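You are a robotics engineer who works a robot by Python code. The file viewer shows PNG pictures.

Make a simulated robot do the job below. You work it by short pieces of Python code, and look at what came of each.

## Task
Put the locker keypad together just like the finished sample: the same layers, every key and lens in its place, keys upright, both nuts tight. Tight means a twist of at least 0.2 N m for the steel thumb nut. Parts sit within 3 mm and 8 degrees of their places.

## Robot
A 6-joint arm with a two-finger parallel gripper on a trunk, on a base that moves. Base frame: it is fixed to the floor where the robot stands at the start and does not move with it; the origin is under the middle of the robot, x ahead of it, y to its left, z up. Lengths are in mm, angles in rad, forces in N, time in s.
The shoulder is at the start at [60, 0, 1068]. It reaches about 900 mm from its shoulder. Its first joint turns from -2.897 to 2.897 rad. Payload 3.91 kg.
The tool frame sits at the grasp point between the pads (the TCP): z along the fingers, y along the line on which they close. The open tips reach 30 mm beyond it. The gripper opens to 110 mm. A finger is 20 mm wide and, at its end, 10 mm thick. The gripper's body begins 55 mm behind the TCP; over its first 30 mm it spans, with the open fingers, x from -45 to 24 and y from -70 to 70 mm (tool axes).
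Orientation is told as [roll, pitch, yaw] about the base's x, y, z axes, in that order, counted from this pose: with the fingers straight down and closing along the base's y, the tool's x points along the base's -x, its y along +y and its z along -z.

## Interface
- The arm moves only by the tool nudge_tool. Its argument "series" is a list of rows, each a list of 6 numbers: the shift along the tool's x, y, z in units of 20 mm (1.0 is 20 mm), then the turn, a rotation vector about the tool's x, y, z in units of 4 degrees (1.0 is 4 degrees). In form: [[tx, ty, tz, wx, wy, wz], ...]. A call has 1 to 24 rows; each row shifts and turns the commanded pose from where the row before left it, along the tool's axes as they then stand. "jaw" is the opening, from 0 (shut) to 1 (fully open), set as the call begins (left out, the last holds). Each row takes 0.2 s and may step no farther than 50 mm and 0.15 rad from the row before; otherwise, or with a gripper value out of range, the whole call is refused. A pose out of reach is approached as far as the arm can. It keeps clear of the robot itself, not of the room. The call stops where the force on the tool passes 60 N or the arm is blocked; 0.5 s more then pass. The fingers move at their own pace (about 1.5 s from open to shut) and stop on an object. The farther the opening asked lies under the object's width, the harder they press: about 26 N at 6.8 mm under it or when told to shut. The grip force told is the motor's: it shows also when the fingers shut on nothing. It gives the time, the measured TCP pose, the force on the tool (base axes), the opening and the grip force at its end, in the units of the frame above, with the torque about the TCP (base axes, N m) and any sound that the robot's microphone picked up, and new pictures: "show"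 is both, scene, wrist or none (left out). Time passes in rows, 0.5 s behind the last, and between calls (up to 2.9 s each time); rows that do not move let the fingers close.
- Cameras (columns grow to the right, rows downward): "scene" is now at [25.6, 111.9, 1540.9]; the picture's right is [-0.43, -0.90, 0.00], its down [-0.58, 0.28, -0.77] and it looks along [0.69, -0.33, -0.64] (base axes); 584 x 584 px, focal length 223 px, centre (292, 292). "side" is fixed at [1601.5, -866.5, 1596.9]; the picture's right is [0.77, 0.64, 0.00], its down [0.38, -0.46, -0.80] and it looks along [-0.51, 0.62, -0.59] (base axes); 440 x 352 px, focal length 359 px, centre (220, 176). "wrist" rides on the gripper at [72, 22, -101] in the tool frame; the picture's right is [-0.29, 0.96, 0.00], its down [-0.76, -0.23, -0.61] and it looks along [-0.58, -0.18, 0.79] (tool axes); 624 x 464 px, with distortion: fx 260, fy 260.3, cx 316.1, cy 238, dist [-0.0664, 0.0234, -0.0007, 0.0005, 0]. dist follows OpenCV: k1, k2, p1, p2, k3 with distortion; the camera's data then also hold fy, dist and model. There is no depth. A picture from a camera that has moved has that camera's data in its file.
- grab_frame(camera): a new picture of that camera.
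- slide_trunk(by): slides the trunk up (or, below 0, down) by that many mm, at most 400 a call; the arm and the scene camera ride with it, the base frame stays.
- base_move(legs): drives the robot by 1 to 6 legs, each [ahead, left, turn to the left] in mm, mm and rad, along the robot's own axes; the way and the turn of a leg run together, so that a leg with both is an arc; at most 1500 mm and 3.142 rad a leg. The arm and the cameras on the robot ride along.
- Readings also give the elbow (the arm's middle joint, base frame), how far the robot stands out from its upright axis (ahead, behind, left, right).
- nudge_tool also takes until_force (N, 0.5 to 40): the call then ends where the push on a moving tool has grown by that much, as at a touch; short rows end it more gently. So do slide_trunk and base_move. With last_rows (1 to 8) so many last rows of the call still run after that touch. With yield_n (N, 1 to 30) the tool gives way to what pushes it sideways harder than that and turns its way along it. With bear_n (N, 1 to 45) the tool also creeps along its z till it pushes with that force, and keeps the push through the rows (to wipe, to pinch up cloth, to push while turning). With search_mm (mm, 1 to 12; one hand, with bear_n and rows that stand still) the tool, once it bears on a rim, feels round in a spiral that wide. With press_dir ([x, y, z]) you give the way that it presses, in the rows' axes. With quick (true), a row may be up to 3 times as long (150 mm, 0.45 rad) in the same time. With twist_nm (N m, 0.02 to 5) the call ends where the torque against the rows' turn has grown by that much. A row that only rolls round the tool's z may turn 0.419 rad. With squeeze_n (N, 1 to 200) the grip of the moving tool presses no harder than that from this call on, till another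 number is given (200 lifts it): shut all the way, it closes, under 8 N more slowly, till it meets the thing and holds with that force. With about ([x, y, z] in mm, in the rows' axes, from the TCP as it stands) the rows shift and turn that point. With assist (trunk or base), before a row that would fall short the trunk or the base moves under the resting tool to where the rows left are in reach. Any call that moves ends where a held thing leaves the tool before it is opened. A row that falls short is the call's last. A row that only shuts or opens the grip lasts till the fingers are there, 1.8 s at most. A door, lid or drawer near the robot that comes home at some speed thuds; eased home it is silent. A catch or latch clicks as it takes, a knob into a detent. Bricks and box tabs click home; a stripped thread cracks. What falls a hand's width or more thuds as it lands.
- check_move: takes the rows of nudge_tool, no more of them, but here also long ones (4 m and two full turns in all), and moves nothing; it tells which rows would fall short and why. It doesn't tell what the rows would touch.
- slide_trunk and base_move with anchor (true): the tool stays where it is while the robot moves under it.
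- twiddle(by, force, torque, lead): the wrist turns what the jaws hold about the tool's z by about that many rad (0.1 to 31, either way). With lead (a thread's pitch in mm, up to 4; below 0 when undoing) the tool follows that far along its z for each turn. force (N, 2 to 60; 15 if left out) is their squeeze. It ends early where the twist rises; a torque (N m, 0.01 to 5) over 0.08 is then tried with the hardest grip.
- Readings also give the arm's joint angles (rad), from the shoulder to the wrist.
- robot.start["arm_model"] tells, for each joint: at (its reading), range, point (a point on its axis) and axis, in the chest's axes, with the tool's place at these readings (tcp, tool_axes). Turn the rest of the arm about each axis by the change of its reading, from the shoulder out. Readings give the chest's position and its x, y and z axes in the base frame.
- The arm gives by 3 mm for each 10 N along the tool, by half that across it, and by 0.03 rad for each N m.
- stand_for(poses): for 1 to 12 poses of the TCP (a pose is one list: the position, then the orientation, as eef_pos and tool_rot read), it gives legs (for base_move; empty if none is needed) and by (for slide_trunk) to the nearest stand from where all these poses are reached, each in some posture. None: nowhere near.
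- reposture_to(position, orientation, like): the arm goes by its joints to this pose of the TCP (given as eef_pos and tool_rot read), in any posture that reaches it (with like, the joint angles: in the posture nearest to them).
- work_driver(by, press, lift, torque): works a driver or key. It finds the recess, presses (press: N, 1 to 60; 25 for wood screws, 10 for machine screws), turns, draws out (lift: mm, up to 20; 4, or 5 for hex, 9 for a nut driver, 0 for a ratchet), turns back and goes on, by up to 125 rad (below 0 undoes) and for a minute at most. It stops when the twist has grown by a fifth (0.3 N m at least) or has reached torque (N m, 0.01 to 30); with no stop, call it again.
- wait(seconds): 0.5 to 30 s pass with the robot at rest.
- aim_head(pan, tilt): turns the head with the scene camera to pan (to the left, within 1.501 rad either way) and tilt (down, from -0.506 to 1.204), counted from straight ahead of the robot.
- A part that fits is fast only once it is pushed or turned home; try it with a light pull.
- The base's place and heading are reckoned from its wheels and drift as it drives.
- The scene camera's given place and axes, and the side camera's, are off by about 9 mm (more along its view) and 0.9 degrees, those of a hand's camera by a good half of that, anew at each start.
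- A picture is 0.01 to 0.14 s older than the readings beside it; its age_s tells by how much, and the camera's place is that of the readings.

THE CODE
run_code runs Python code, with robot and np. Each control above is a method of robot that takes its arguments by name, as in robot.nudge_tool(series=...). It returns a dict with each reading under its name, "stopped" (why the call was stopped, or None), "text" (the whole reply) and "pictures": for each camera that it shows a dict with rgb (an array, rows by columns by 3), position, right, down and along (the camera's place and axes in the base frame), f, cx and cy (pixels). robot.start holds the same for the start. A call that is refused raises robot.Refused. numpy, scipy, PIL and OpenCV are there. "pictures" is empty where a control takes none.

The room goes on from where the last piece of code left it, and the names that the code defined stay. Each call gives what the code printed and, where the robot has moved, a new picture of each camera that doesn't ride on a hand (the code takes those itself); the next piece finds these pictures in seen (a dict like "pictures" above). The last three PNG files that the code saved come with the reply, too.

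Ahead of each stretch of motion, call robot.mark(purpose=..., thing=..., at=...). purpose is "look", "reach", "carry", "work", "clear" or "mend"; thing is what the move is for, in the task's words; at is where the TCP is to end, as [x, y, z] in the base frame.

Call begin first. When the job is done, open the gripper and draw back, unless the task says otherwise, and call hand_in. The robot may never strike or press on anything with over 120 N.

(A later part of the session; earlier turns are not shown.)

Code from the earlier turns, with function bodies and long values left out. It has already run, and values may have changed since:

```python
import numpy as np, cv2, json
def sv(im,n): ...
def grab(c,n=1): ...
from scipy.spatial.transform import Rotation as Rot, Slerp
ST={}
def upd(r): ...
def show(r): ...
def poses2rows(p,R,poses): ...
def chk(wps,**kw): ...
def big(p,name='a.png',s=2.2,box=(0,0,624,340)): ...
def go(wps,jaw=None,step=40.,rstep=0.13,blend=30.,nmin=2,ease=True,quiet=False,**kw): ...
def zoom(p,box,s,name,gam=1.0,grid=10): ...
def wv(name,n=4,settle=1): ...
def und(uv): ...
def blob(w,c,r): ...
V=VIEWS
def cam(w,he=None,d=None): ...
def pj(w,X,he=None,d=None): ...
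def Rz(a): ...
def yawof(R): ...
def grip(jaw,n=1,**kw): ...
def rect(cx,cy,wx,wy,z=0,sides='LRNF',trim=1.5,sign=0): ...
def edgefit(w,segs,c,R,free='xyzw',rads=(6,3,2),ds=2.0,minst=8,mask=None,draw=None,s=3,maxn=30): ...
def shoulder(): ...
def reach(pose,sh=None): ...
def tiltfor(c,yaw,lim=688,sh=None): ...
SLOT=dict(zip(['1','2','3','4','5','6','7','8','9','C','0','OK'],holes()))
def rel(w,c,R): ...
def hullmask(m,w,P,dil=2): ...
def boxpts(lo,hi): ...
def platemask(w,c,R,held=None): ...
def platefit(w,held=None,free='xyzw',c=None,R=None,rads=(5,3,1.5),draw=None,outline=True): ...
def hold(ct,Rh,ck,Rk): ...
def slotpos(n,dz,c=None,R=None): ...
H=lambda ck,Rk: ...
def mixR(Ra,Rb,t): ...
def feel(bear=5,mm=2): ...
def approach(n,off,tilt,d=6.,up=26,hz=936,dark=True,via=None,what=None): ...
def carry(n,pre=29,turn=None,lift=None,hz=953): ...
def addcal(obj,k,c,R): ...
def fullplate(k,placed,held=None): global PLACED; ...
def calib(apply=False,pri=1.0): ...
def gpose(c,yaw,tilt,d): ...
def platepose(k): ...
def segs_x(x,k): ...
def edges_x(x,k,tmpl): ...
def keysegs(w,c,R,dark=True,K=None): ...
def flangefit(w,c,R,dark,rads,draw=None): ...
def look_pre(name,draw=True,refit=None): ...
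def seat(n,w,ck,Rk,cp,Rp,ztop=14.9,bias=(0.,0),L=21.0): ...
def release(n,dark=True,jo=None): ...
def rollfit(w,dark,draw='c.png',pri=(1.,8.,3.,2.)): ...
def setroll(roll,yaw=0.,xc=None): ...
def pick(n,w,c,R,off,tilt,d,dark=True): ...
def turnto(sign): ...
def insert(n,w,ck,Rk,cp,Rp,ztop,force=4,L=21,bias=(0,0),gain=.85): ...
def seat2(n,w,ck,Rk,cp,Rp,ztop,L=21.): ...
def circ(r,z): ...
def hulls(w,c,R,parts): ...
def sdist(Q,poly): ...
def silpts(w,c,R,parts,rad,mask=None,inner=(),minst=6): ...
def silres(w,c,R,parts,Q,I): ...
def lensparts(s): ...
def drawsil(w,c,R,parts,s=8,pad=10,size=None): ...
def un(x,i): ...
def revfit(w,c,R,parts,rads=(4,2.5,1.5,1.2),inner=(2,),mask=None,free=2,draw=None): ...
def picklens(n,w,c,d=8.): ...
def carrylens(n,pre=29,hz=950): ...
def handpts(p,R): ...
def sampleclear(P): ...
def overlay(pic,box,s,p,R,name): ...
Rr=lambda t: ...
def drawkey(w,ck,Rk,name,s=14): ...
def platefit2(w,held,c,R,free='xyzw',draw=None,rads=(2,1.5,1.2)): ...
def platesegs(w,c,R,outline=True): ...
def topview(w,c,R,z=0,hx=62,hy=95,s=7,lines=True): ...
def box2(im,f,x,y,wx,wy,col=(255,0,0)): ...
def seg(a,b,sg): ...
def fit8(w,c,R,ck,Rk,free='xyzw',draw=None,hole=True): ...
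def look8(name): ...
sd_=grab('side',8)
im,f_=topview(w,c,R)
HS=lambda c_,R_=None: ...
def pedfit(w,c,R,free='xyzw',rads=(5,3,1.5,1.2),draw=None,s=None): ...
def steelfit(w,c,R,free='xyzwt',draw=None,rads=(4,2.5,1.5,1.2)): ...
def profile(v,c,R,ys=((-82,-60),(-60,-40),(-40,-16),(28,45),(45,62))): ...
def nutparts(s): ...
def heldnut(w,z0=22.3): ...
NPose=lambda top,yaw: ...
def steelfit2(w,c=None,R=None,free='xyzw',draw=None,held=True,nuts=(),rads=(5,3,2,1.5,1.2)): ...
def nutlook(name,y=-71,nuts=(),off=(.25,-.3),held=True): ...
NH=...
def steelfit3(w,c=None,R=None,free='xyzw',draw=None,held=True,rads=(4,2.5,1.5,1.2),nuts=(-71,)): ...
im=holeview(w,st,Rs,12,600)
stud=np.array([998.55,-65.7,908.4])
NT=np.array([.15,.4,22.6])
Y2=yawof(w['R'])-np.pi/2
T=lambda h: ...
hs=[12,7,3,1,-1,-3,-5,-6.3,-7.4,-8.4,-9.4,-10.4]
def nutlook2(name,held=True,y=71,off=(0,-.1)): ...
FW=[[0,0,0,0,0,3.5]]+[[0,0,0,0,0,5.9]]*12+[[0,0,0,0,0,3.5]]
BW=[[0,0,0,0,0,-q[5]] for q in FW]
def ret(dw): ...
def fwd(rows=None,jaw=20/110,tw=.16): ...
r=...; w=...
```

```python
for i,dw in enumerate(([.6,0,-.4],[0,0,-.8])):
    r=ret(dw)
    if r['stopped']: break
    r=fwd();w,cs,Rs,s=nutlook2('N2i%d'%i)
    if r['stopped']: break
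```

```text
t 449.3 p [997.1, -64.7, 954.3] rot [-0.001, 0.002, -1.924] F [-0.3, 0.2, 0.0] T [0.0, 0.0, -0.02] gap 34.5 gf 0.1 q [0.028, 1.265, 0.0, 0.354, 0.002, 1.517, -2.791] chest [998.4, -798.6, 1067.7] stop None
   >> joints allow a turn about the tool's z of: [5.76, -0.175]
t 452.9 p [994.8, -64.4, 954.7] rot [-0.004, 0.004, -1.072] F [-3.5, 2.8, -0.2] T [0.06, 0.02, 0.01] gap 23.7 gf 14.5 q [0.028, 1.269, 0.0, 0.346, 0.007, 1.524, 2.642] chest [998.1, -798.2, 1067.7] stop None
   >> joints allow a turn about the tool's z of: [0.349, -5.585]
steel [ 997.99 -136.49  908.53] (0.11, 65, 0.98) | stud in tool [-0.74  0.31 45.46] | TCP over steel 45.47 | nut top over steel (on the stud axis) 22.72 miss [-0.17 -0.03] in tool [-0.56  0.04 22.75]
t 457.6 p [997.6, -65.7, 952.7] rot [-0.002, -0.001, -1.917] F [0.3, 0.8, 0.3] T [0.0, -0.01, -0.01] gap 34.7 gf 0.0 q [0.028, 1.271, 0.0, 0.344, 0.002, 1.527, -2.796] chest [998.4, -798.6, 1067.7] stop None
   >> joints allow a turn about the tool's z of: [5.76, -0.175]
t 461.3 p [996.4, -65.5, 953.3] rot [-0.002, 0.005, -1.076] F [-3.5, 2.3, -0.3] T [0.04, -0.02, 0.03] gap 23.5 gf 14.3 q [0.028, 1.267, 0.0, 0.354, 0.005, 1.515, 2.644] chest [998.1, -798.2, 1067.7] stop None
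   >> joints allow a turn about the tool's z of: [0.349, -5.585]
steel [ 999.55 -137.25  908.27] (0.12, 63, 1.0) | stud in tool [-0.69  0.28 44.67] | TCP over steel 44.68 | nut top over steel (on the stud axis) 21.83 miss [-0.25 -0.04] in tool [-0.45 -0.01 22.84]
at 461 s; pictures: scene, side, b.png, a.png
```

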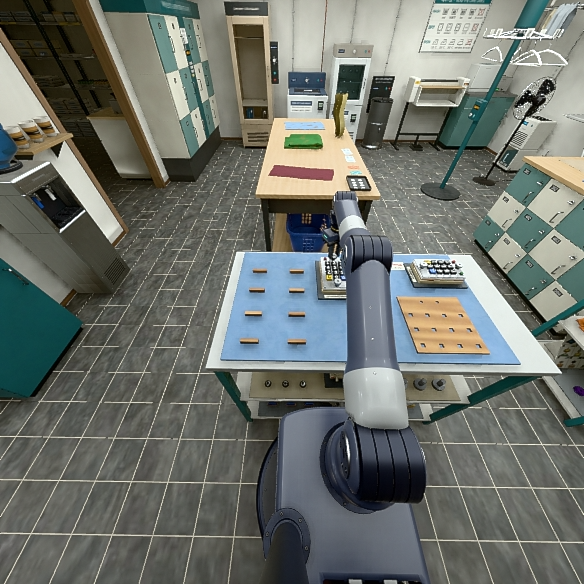

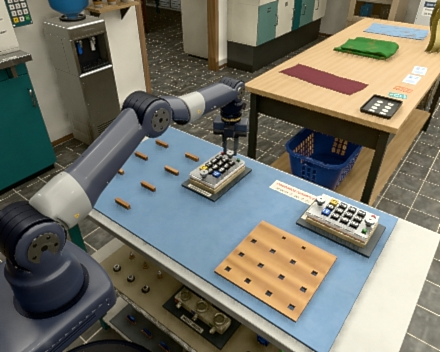

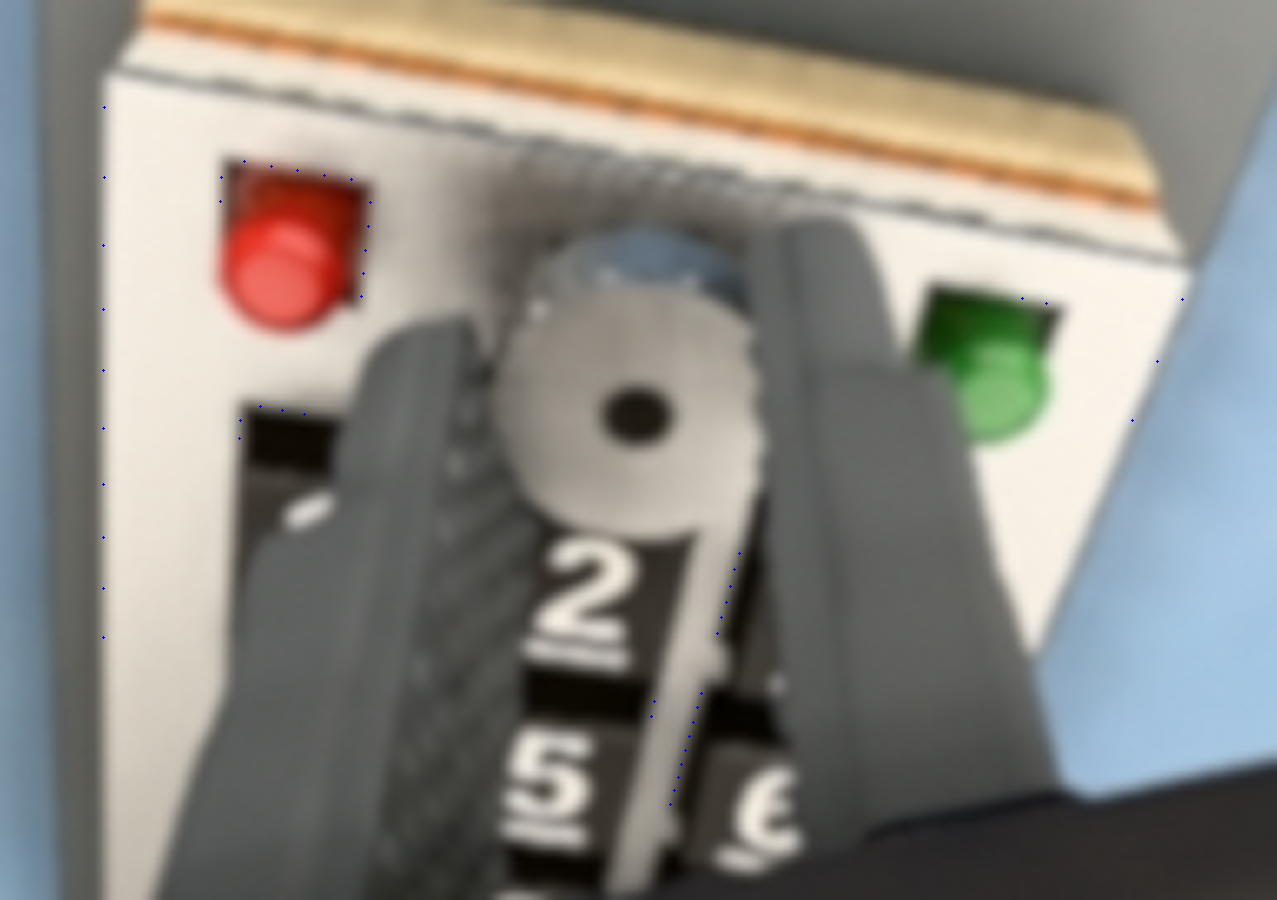

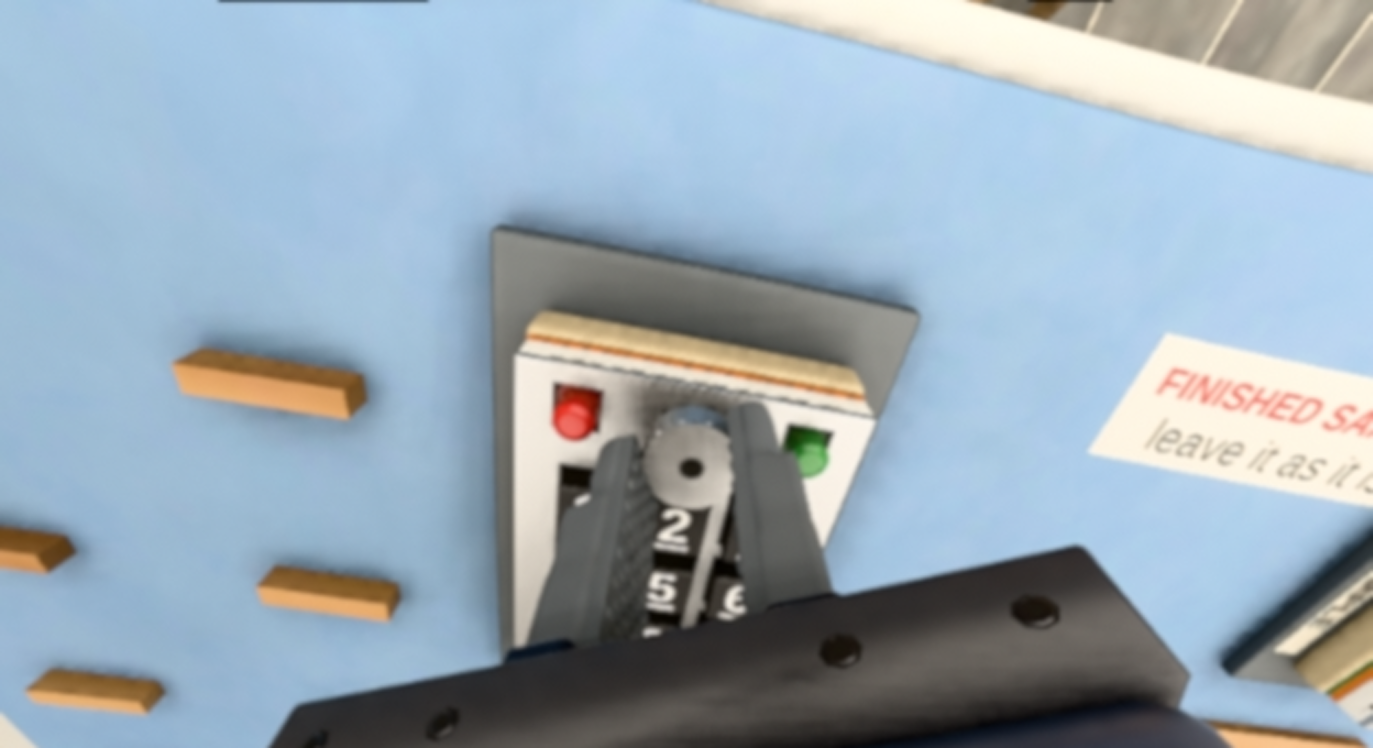

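```python
r=ret([-.25,.15,-.8])
SL=[[0,0,0,0,0,3.5]]+[[0,0,0,0,0,5.9]]*7+[[0,0,0,0,0,3.0]]*11
if not r['stopped']:
    r=fwd(SL,tw=.15);w,cs,Rs,s=nutlook2('N2j')
```

```text
t 465.8 p [997.1, -64.9, 953.2] rot [-0.004, -0.004, -1.915] F [-0.2, -0.3, 0.3] T [0.02, 0.0, 0.0] gap 34.4 gf 0.1 q [0.028, 1.276, 0.0, 0.335, 0.005, 1.532, -2.798] chest [998.4, -798.6, 1067.7] stop None
   >> joints allow a turn about the tool's z of: [5.76, -0.175]
t 469.1 p [996.9, -65.4, 952.8] rot [-0.001, 0.005, 0.71] F [-0.3, 1.9, 1.2] T [0.02, 0.08, -0.12] gap 23.7 gf 14.5 q [0.028, 1.274, 0.0, 0.342, 0.005, 1.529, 0.86] chest [998.4, -798.3, 1067.6] stop stopped in row 13: the torque grew by the amount asked; the commanded pose is now the measured one
   >> joints allow a turn about the tool's z of: [2.094, -3.84]
   >> stopped in row 13: the torque grew by the amount asked; the commanded pose is now the measured one
steel [ 999.41 -135.49  908.08] (0.13, 236, 0.94) | stud in tool [-0.24  0.33 44.44] | TCP over steel 44.44 | nut top over steel (on the stud axis) 20.49 miss [ 0.17 -0.41] in tool [ 0.04 -0.11 23.95]
at 469 s; pictures: scene, side, b.png, a.png
```

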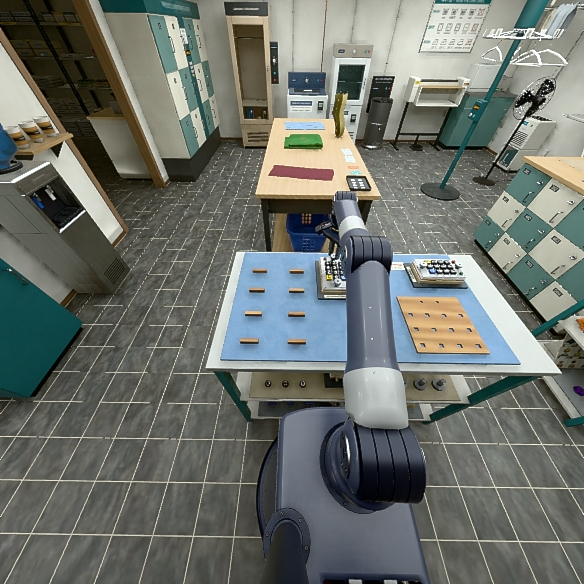

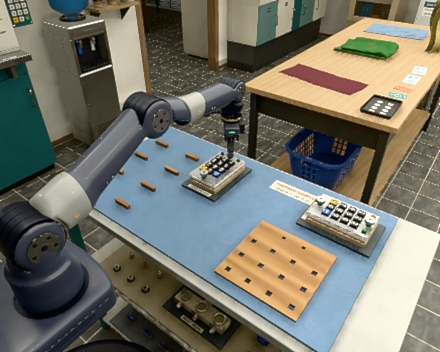

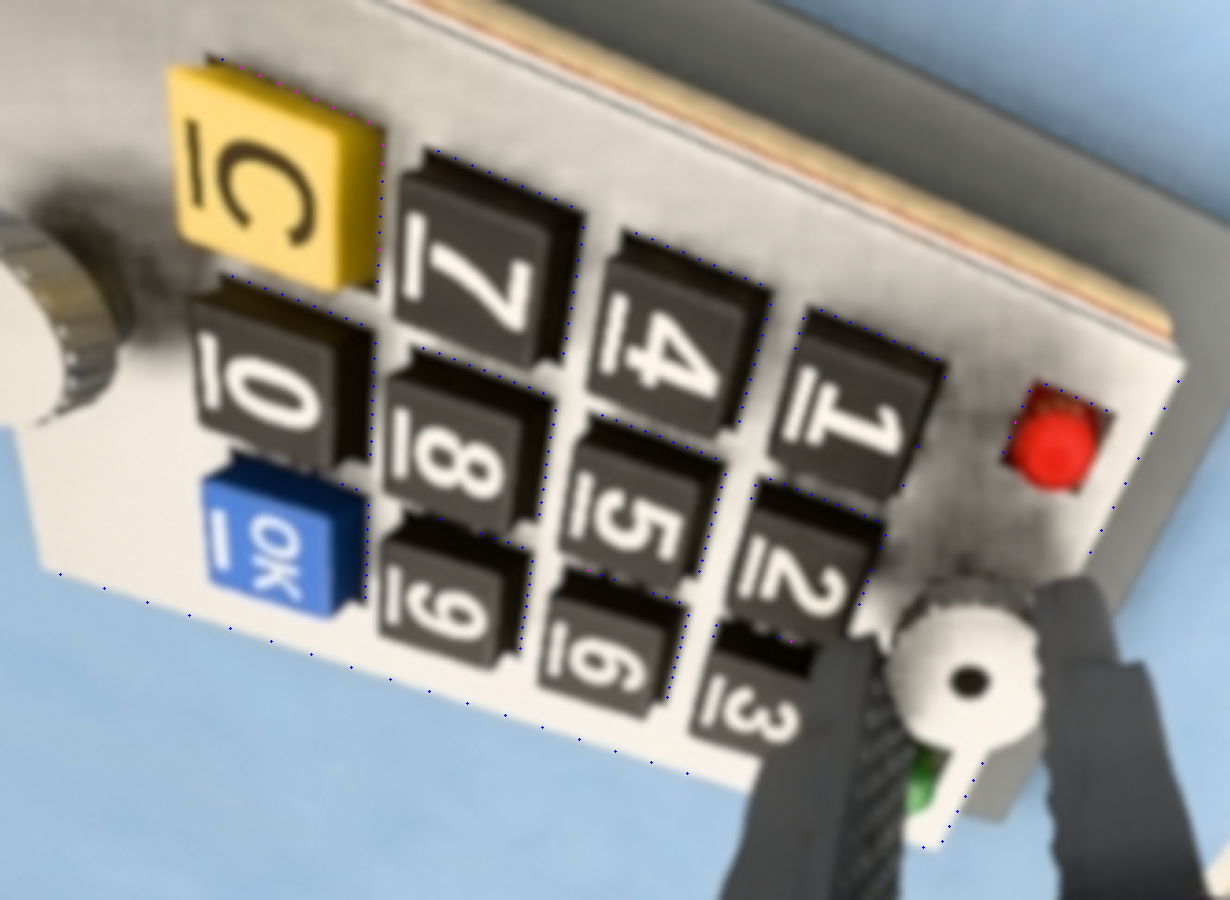

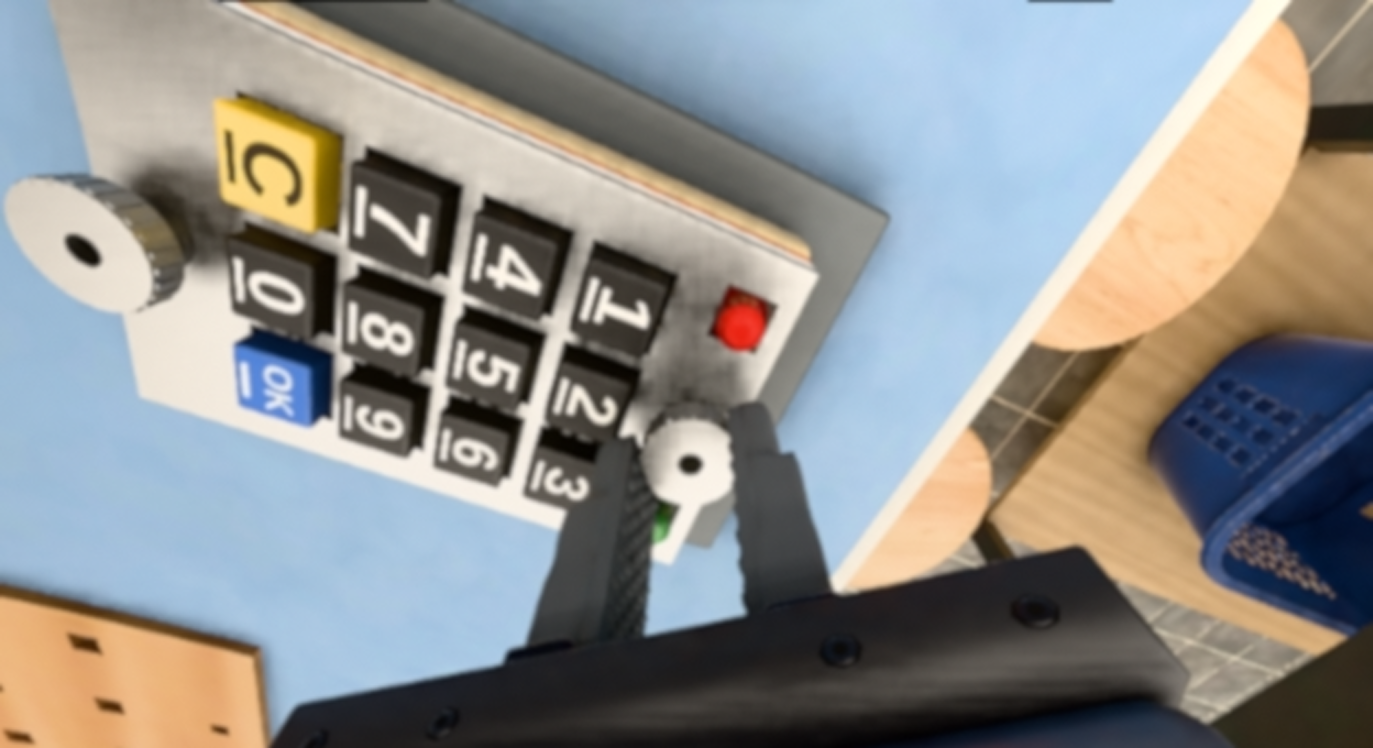

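```python
r=upd(robot.nudge_tool(series=[[0]*6]+[[0,0,0,0,0,1.0]]*3,jaw=0.0));show(r)
for i in range(5):
    tz=r['ft_torque'][2]
    if tz>=.33 or r['stopped']: break
    r=upd(robot.nudge_tool(series=[[0,0,0,0,0,1.0 if tz<.25 else .6]]*2));show(r)
w,cs,Rs,s=nutlook2('N2k')
```

```text
t 470.5 p [996.4, -65.3, 953.3] rot [0.003, 0.002, 0.516] F [0.5, 4.4, 0.1] T [0.01, 0.01, 0.32] gap 23.5 gf 25.1 q [0.026, 1.264, 0.0, 0.36, 0.003, 1.513, 1.056] chest [998.4, -798.2, 1067.7] stop None
   >> joints allow a turn about the tool's z of: [1.92, -4.014]
t 471.7 p [996.2, -65.3, 953.3] rot [-0.003, 0.0, 0.429] F [1.0, -1.1, 1.4] T [-0.1, -0.05, 0.26] gap 23.5 gf 25.5 q [0.026, 1.271, 0.0, 0.349, 0.0, 1.524, 1.141] chest [998.5, -798.5, 1067.7] stop None
   >> joints allow a turn about the tool's z of: [1.745, -4.014]
t 472.6 p [996.0, -65.6, 952.6] rot [0.0, 0.002, 0.347] F [1.0, -0.9, -0.3] T [0.06, 0.01, 0.39] gap 24.1 gf 25.7 q [0.024, 1.267, 0.0, 0.353, 0.002, 1.52, 1.225] chest [998.5, -798.5, 1067.7] stop None
   >> joints allow a turn about the tool's z of: [1.745, -4.189]
steel [ 999.21 -138.24  907.04] (0.19, 214, 0.96) | stud in tool [-1.1   0.43 44.26] | TCP over steel 44.26 | nut top over steel (on the stud axis) 20.66 miss [ 0.02 -0.45] in tool [-0.9  -0.02 23.6 ]
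at 473 s; pictures: scene, side, b.png, a.png
```

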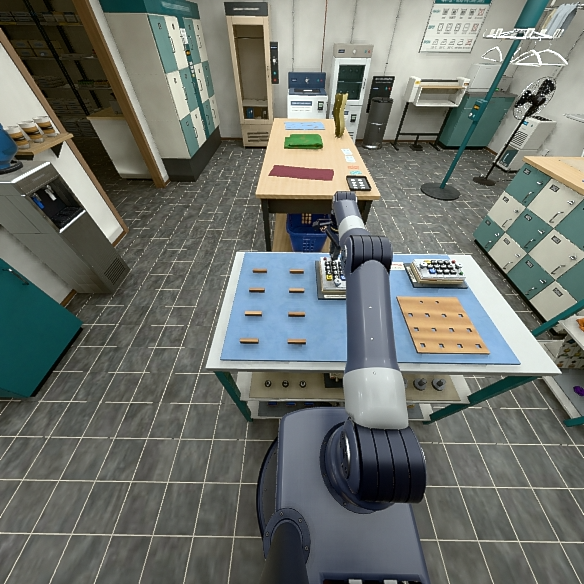

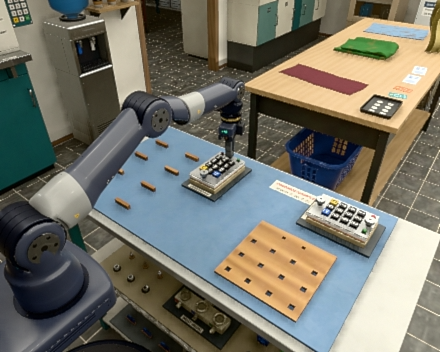

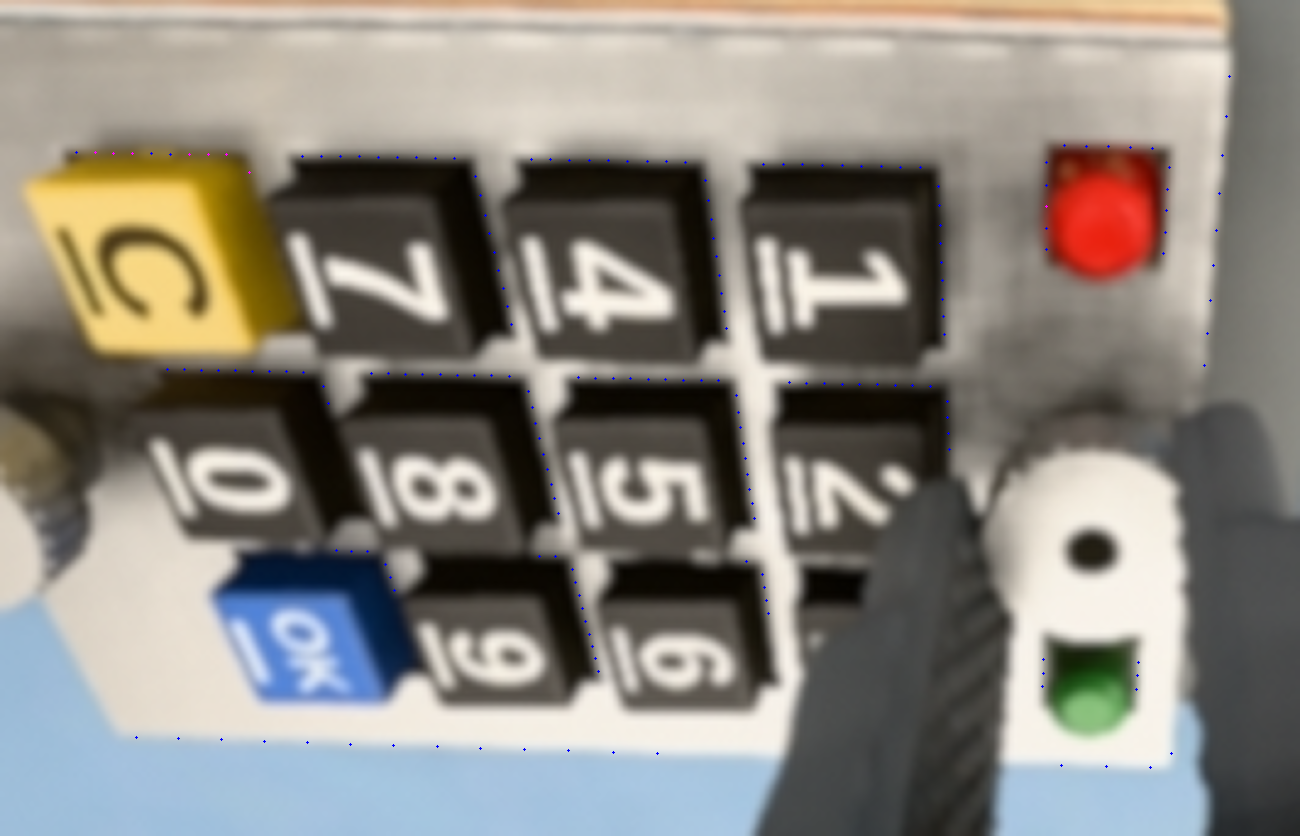

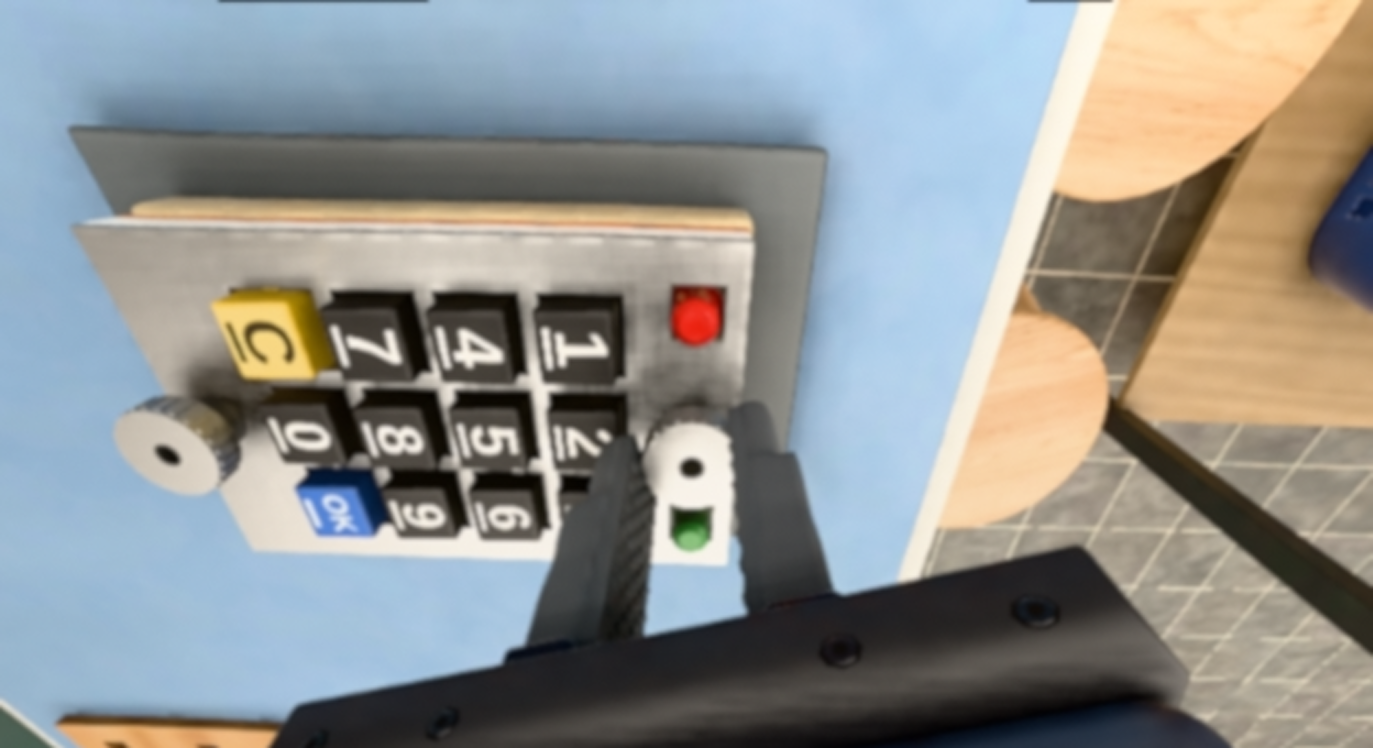

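```python
end=np.array([1000.,-215.,1060.])
robot.mark(purpose='clear',thing='second thumb nut',at=end.tolist())
grip(40/110);wR=wv('N2r')
p,R=ST['p'],ST['R']
wps=[(p+[0,-3,40],R),(end,R)]
chk(wps,blend=25);go(wps,jaw=70/110,blend=25)
w=wv('Fin');big(w)
```

```text
t 473.1 p [994.9, -65.9, 951.8] rot [-0.002, 0.004, 0.339] F [-0.2, 0.5, 1.1] T [-0.01, -0.03, 0.01] gap 39.9 gf 0.1 q [0.024, 1.269, 0.0, 0.349, 0.002, 1.524, 1.234] chest [998.4, -798.6, 1067.7] stop None
   >> mean force: [0.37, -0.32, -0.2]
   >> joints allow a turn about the tool's z of: [1.745, -4.189]
7 every row is in reach
t 474.9 p [998.1, -215.7, 1061.5] rot [0.0, 0.004, 0.337] F [0.3, -0.3, 0.8] T [0.0, -0.01, -0.01] gap 69.9 gf 0.1 q [0.03, 0.672, 0.0, 1.129, 0.002, 1.34, 1.23] chest [999.2, -799.0, 1068.3] stop None
   >> joints allow a turn about the tool's z of: [1.745, -4.189]
   err [-1.9 -0.7  1.5] [ 0.04  0.1  -0.12]
at 475 s; pictures: scene, side, a.png
```

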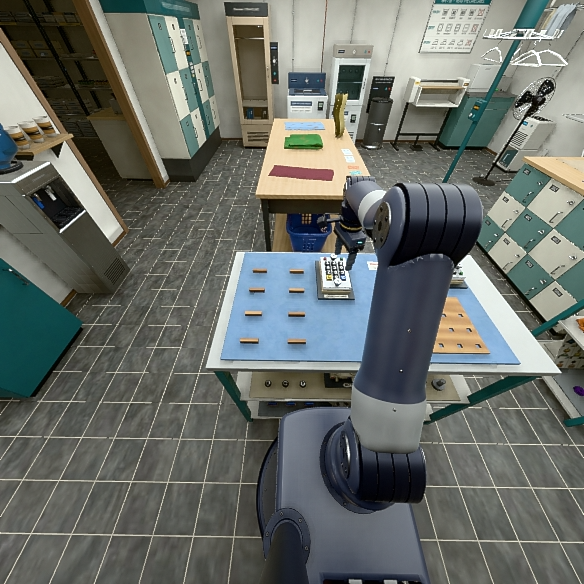

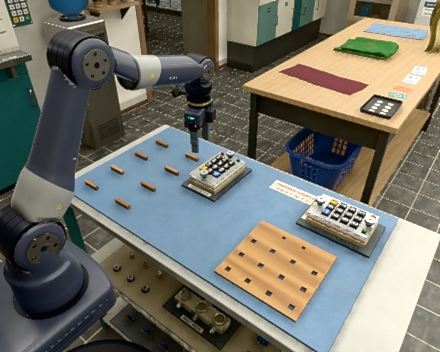

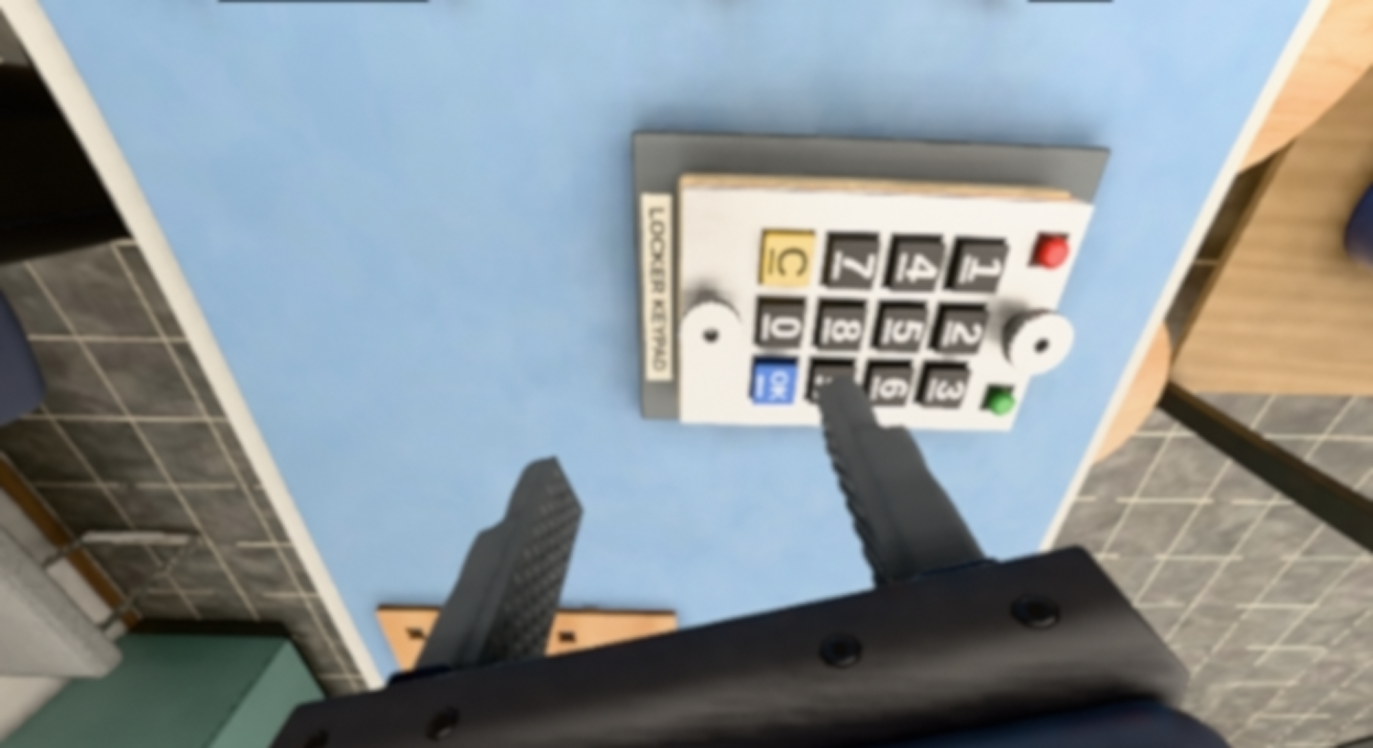

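```python
for k in('N2j','N2r','Fin'):
    v=V[k];cs,Rs,e=steelfit3(v,nuts=(-71,71),held=False);out=[]
    for y in(-71,71):
        s=cs+Rs@[.1,y-.2,0];u=blob(v,pj(v,s+[0,0,20.6]),6 if k=='Fin' else 10);o,C=cam(v);d=C@np.r_[und(u)[0],1];t=((s-o)[:2]@d[:2])/(d[:2]@d[:2]);X=o+d*t;out.append((round(X[2]-cs[2],2),(X-s)[:2].round(2)))
    print(k,cs,e,'near, far nut top over steel',out)
# the sample, from the views taken at key C
for k in('kCa',):
    v=V[k];Rsm=Rz(np.radians(1.3-90));c0=np.array([1500,-94,908.])-Rsm@[0,71,0]
    for dx in(0,2,4):
        cs,Rs,e=steelfit3(v,c=c0+[dx,0,0],R=Rsm,nuts=(-71,71),held=False,rads=(7,5,3,2,1.5),draw='b.png');s=cs+Rs@[0,71,0];u=blob(v,(83,171),14);o,C=cam(v);d=C@np.r_[und(u)[0],1];t=((s-o)[:2]@d[:2])/(d[:2]@d[:2]);X=o+d*t
        print('sample',cs,e,'nut top over steel %.2f'%(X[2]-cs[2]),(X-s)[:2])
sd_=grab('side',10)
sv(np.hstack([zoom(sd_,(175,140,265,210),7,None,gam=1.2),zoom(sd_,(295,185,385,255),7,None,gam=1.2)]),'a.png')
v=V['Fin'];cs,Rs,e=steelfit3(v,nuts=(-71,71),held=False);im,f_=topview(v,cs,Rs,z=9.4,s=5)
for n in SLOT: box2(im,f_,*SLOT[n],19,19,(0,255,0))
sv(np.ascontiguousarray(np.rot90(im)),'c.png')
```

```text
N2j [ 999.41 -135.49  908.08] (0.13, 236, 0.94) near, far nut top over steel [(np.float64(21.2), array([-0.13, -0.09])), (np.float64(20.39), array([ 0.12, -0.3 ]))]
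N2r [ 999.45 -136.33  907.58] (0.16, 222, 0.95) near, far nut top over steel [(np.float64(21.02), array([-0.1 , -0.06])), (np.float64(20.54), array([ 0.01, -0.33]))]
Fin [1000.64 -136.21  908.07] (0.12, 273, 0.99) near, far nut top over steel [(np.float64(20.26), array([ 0.06, -0.54])), (np.float64(19.8), array([-0.09,  0.05]))]
Traceback (most recent call last):
  File "code155", line 10, in <module>
    cs,Rs,e=steelfit3(v,c=c0+[dx,0,0],R=Rsm,nuts=(-71,71),held=False,rads=(7,5,3,2,1.5),draw='b.png');s=cs+Rs@[0,71,0];u=blob(v,(83,171),14);o,C=cam(v);d=C@np.r_[und(u)[0],1];t=((s-o)[:2]@d[:2])/(d[:2]@d[:2]);X=o+d*t
            ~~~~~~~~~^^^^^^^^^^^^^^^^^^^^^^^^^^^^^^^^^^^^^^^^^^^^^^^^^^^^^^^^^^^^^^^^^^^^^^^^^^^^^^^^
  File "code147", line 8, in steelfit3
    for y_ in nuts: hullmask(m,w,(np.vstack([circ(8,0),circ(13.5,11),circ(13.5,21)])+[0,y_,0])@R.T+c,2)
                    ~~~~~~~~^^^^^^^^^^^^^^^^^^^^^^^^^^^^^^^^^^^^^^^^^^^^^^^^^^^^^^^^^^^^^^^^^^^^^^^^^^^
  File "code49", line 6, in hullmask
    u=pj(w,P);u=np.clip(u,-2000,2000);t=np.zeros_like(m);cv2.fillConvexPoly(t,np.round(u[ConvexHull(u).vertices]).astype(np.int32),1)
                                                                                         ~~~~~~~~~~^^^
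scipy.spatial._qhull.QhullError: QH6421 qhull internal error (qh_maxsimplex): qh.MAXwidth required for qh_maxsimplex.  Used to estimate determinate

While executing:  | qhull i Qt
Options selected for Qhull 2020.2.r 2020/08/31:
  run-id 1255833145  incidence  Qtriangulate  _pre-merge  _zero-centrum
  _max-width  0  Error-roundoff 1.7e-12  _one-merge 8.6e-12
  _near-inside 4.3e-11  Visible-distance 3.4e-12  U-max-coplanar 3.4e-12
  Width-outside 6.9e-12  _wide-facet 2.1e-11  _maxoutside 1e-11

A Qhull internal error has occurred.  Please send the input and output to
qhull_bug@qhull.org. If you can duplicate the error with logging ('T4z'), please
include the log file.
at 475 s; pictures: none, as the robot has not moved
```

```python
_hm=hullmask
def hullmask(m,w,P,dil=2):
    o,C=cam(w);q=(P-o)@C
    if (q[:,2]<10).any() or (np.abs(q[:,:2]/q[:,2:]).min(0)>1.6).any(): return
    try: _hm(m,w,P,dil)
    except Exception: pass
v=V['kCa'];Rsm=Rz(np.radians(1.3-90));c0=np.array([1502,-95,908.])-Rsm@[0,71,0]
try:
    s_=rect(0,0,104,168,sides='L',sign=-1,trim=3)[:0]+rect(-34,71,14,14,sides='NL',sign=1,trim=1.5)*3+rect(-27,40.5,22,22,sides='NL',sign=1,trim=3)+rect(-27,13.5,22,22,sides='L',sign=1,trim=3)
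    cs,Rs,e=edgefit(v,s_,c0,Rsm,'xy',rads=(8,5,3,2));cs,Rs,e=edgefit(v,s_,cs,Rs,'xyz',rads=(2,1.5),draw='b.png')
    s=cs+Rs@[0,71,0];u=blob(v,(83,171),14);o,C=cam(v);d=C@np.r_[und(u)[0],1];t=((s-o)[:2]@d[:2])/(d[:2]@d[:2]);X=o+d*t
    print('sample',cs,e,'nut top over steel %.2f'%(X[2]-cs[2]),(X-s)[:2])
except Exception as ex: print(ex)
sd_=grab('side',10)
sv(np.hstack([zoom(sd_,(175,140,265,210),7,None,gam=1.2),zoom(sd_,(295,185,385,255),7,None,gam=1.2)]),'a.png')
v=V['Fin'];cs,Rs,e=steelfit3(v,nuts=(-71,71),held=False);im,f_=topview(v,cs,Rs,z=9.4,s=5)
for n in SLOT: box2(im,f_,*SLOT[n],19,19,(0,255,0))
sv(np.ascontiguousarray(np.rot90(im)),'c.png')
```

```text
sample [1431.03  -97.07  908.14] (0.14, 49, 0.98) nut top over steel 20.97 [-0.01 -0.02]
at 475 s; pictures: b.png, a.png, c.png
```

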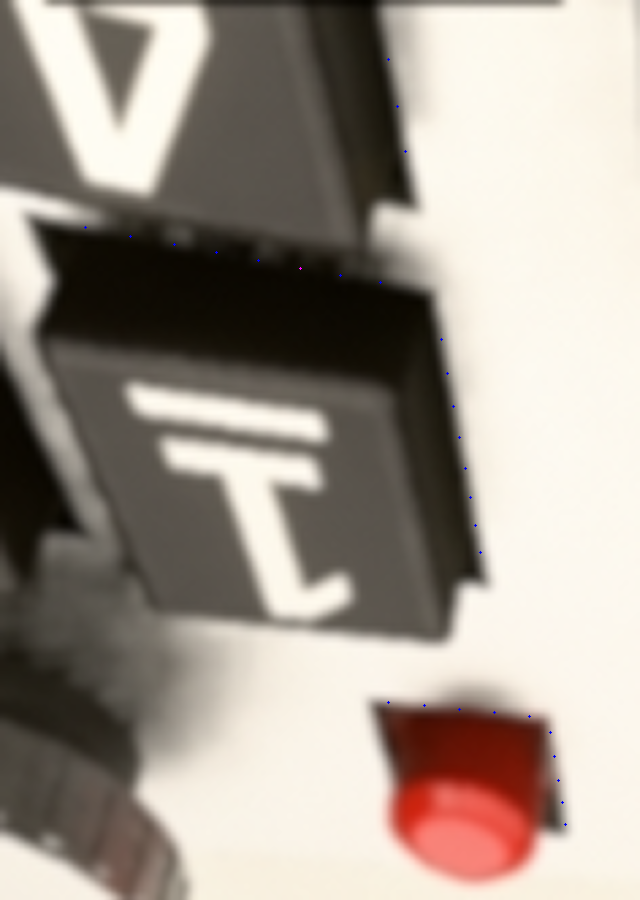

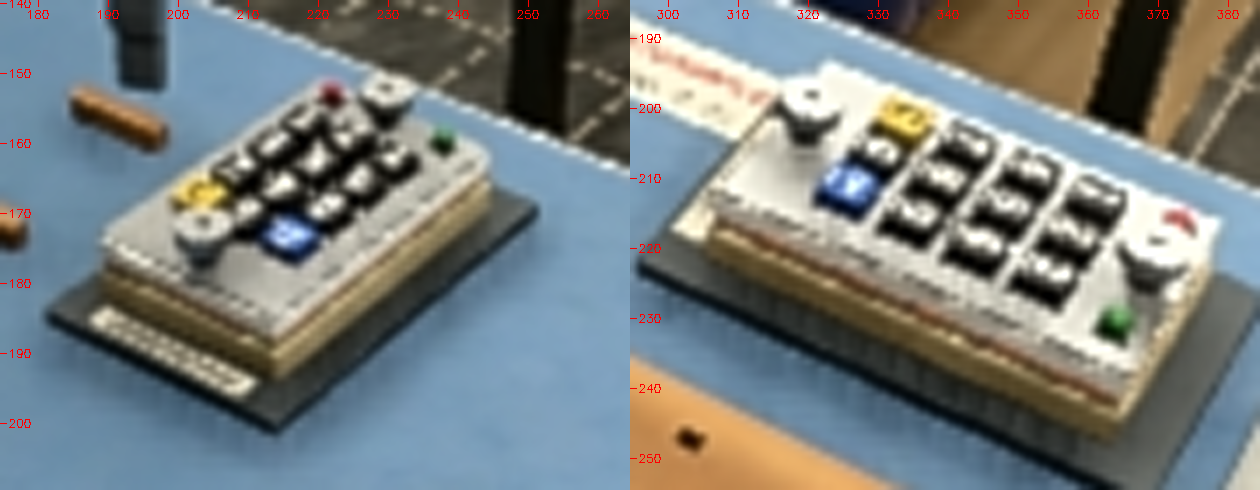

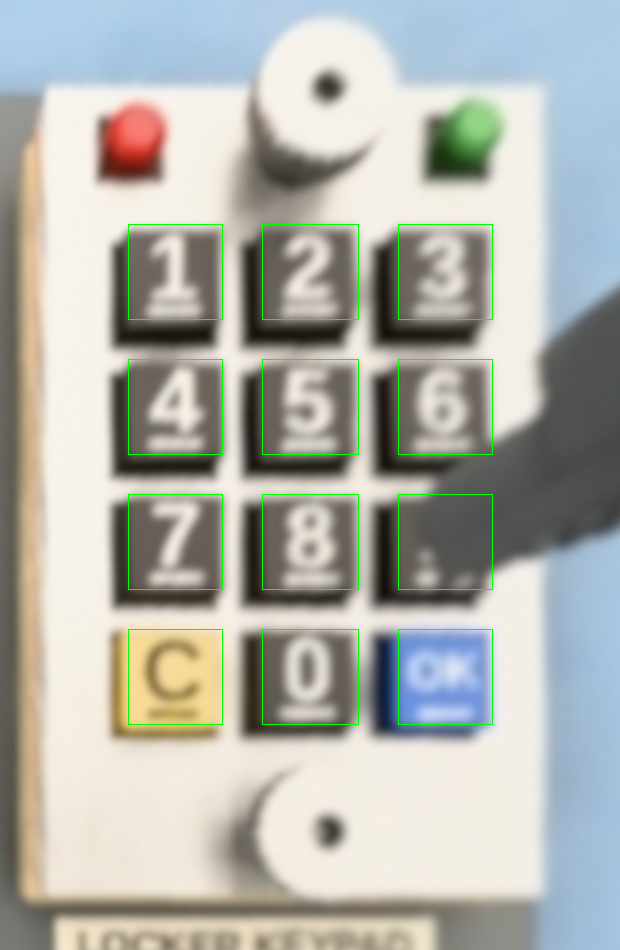

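Request:
hand_in()

```text
Handed in.
```

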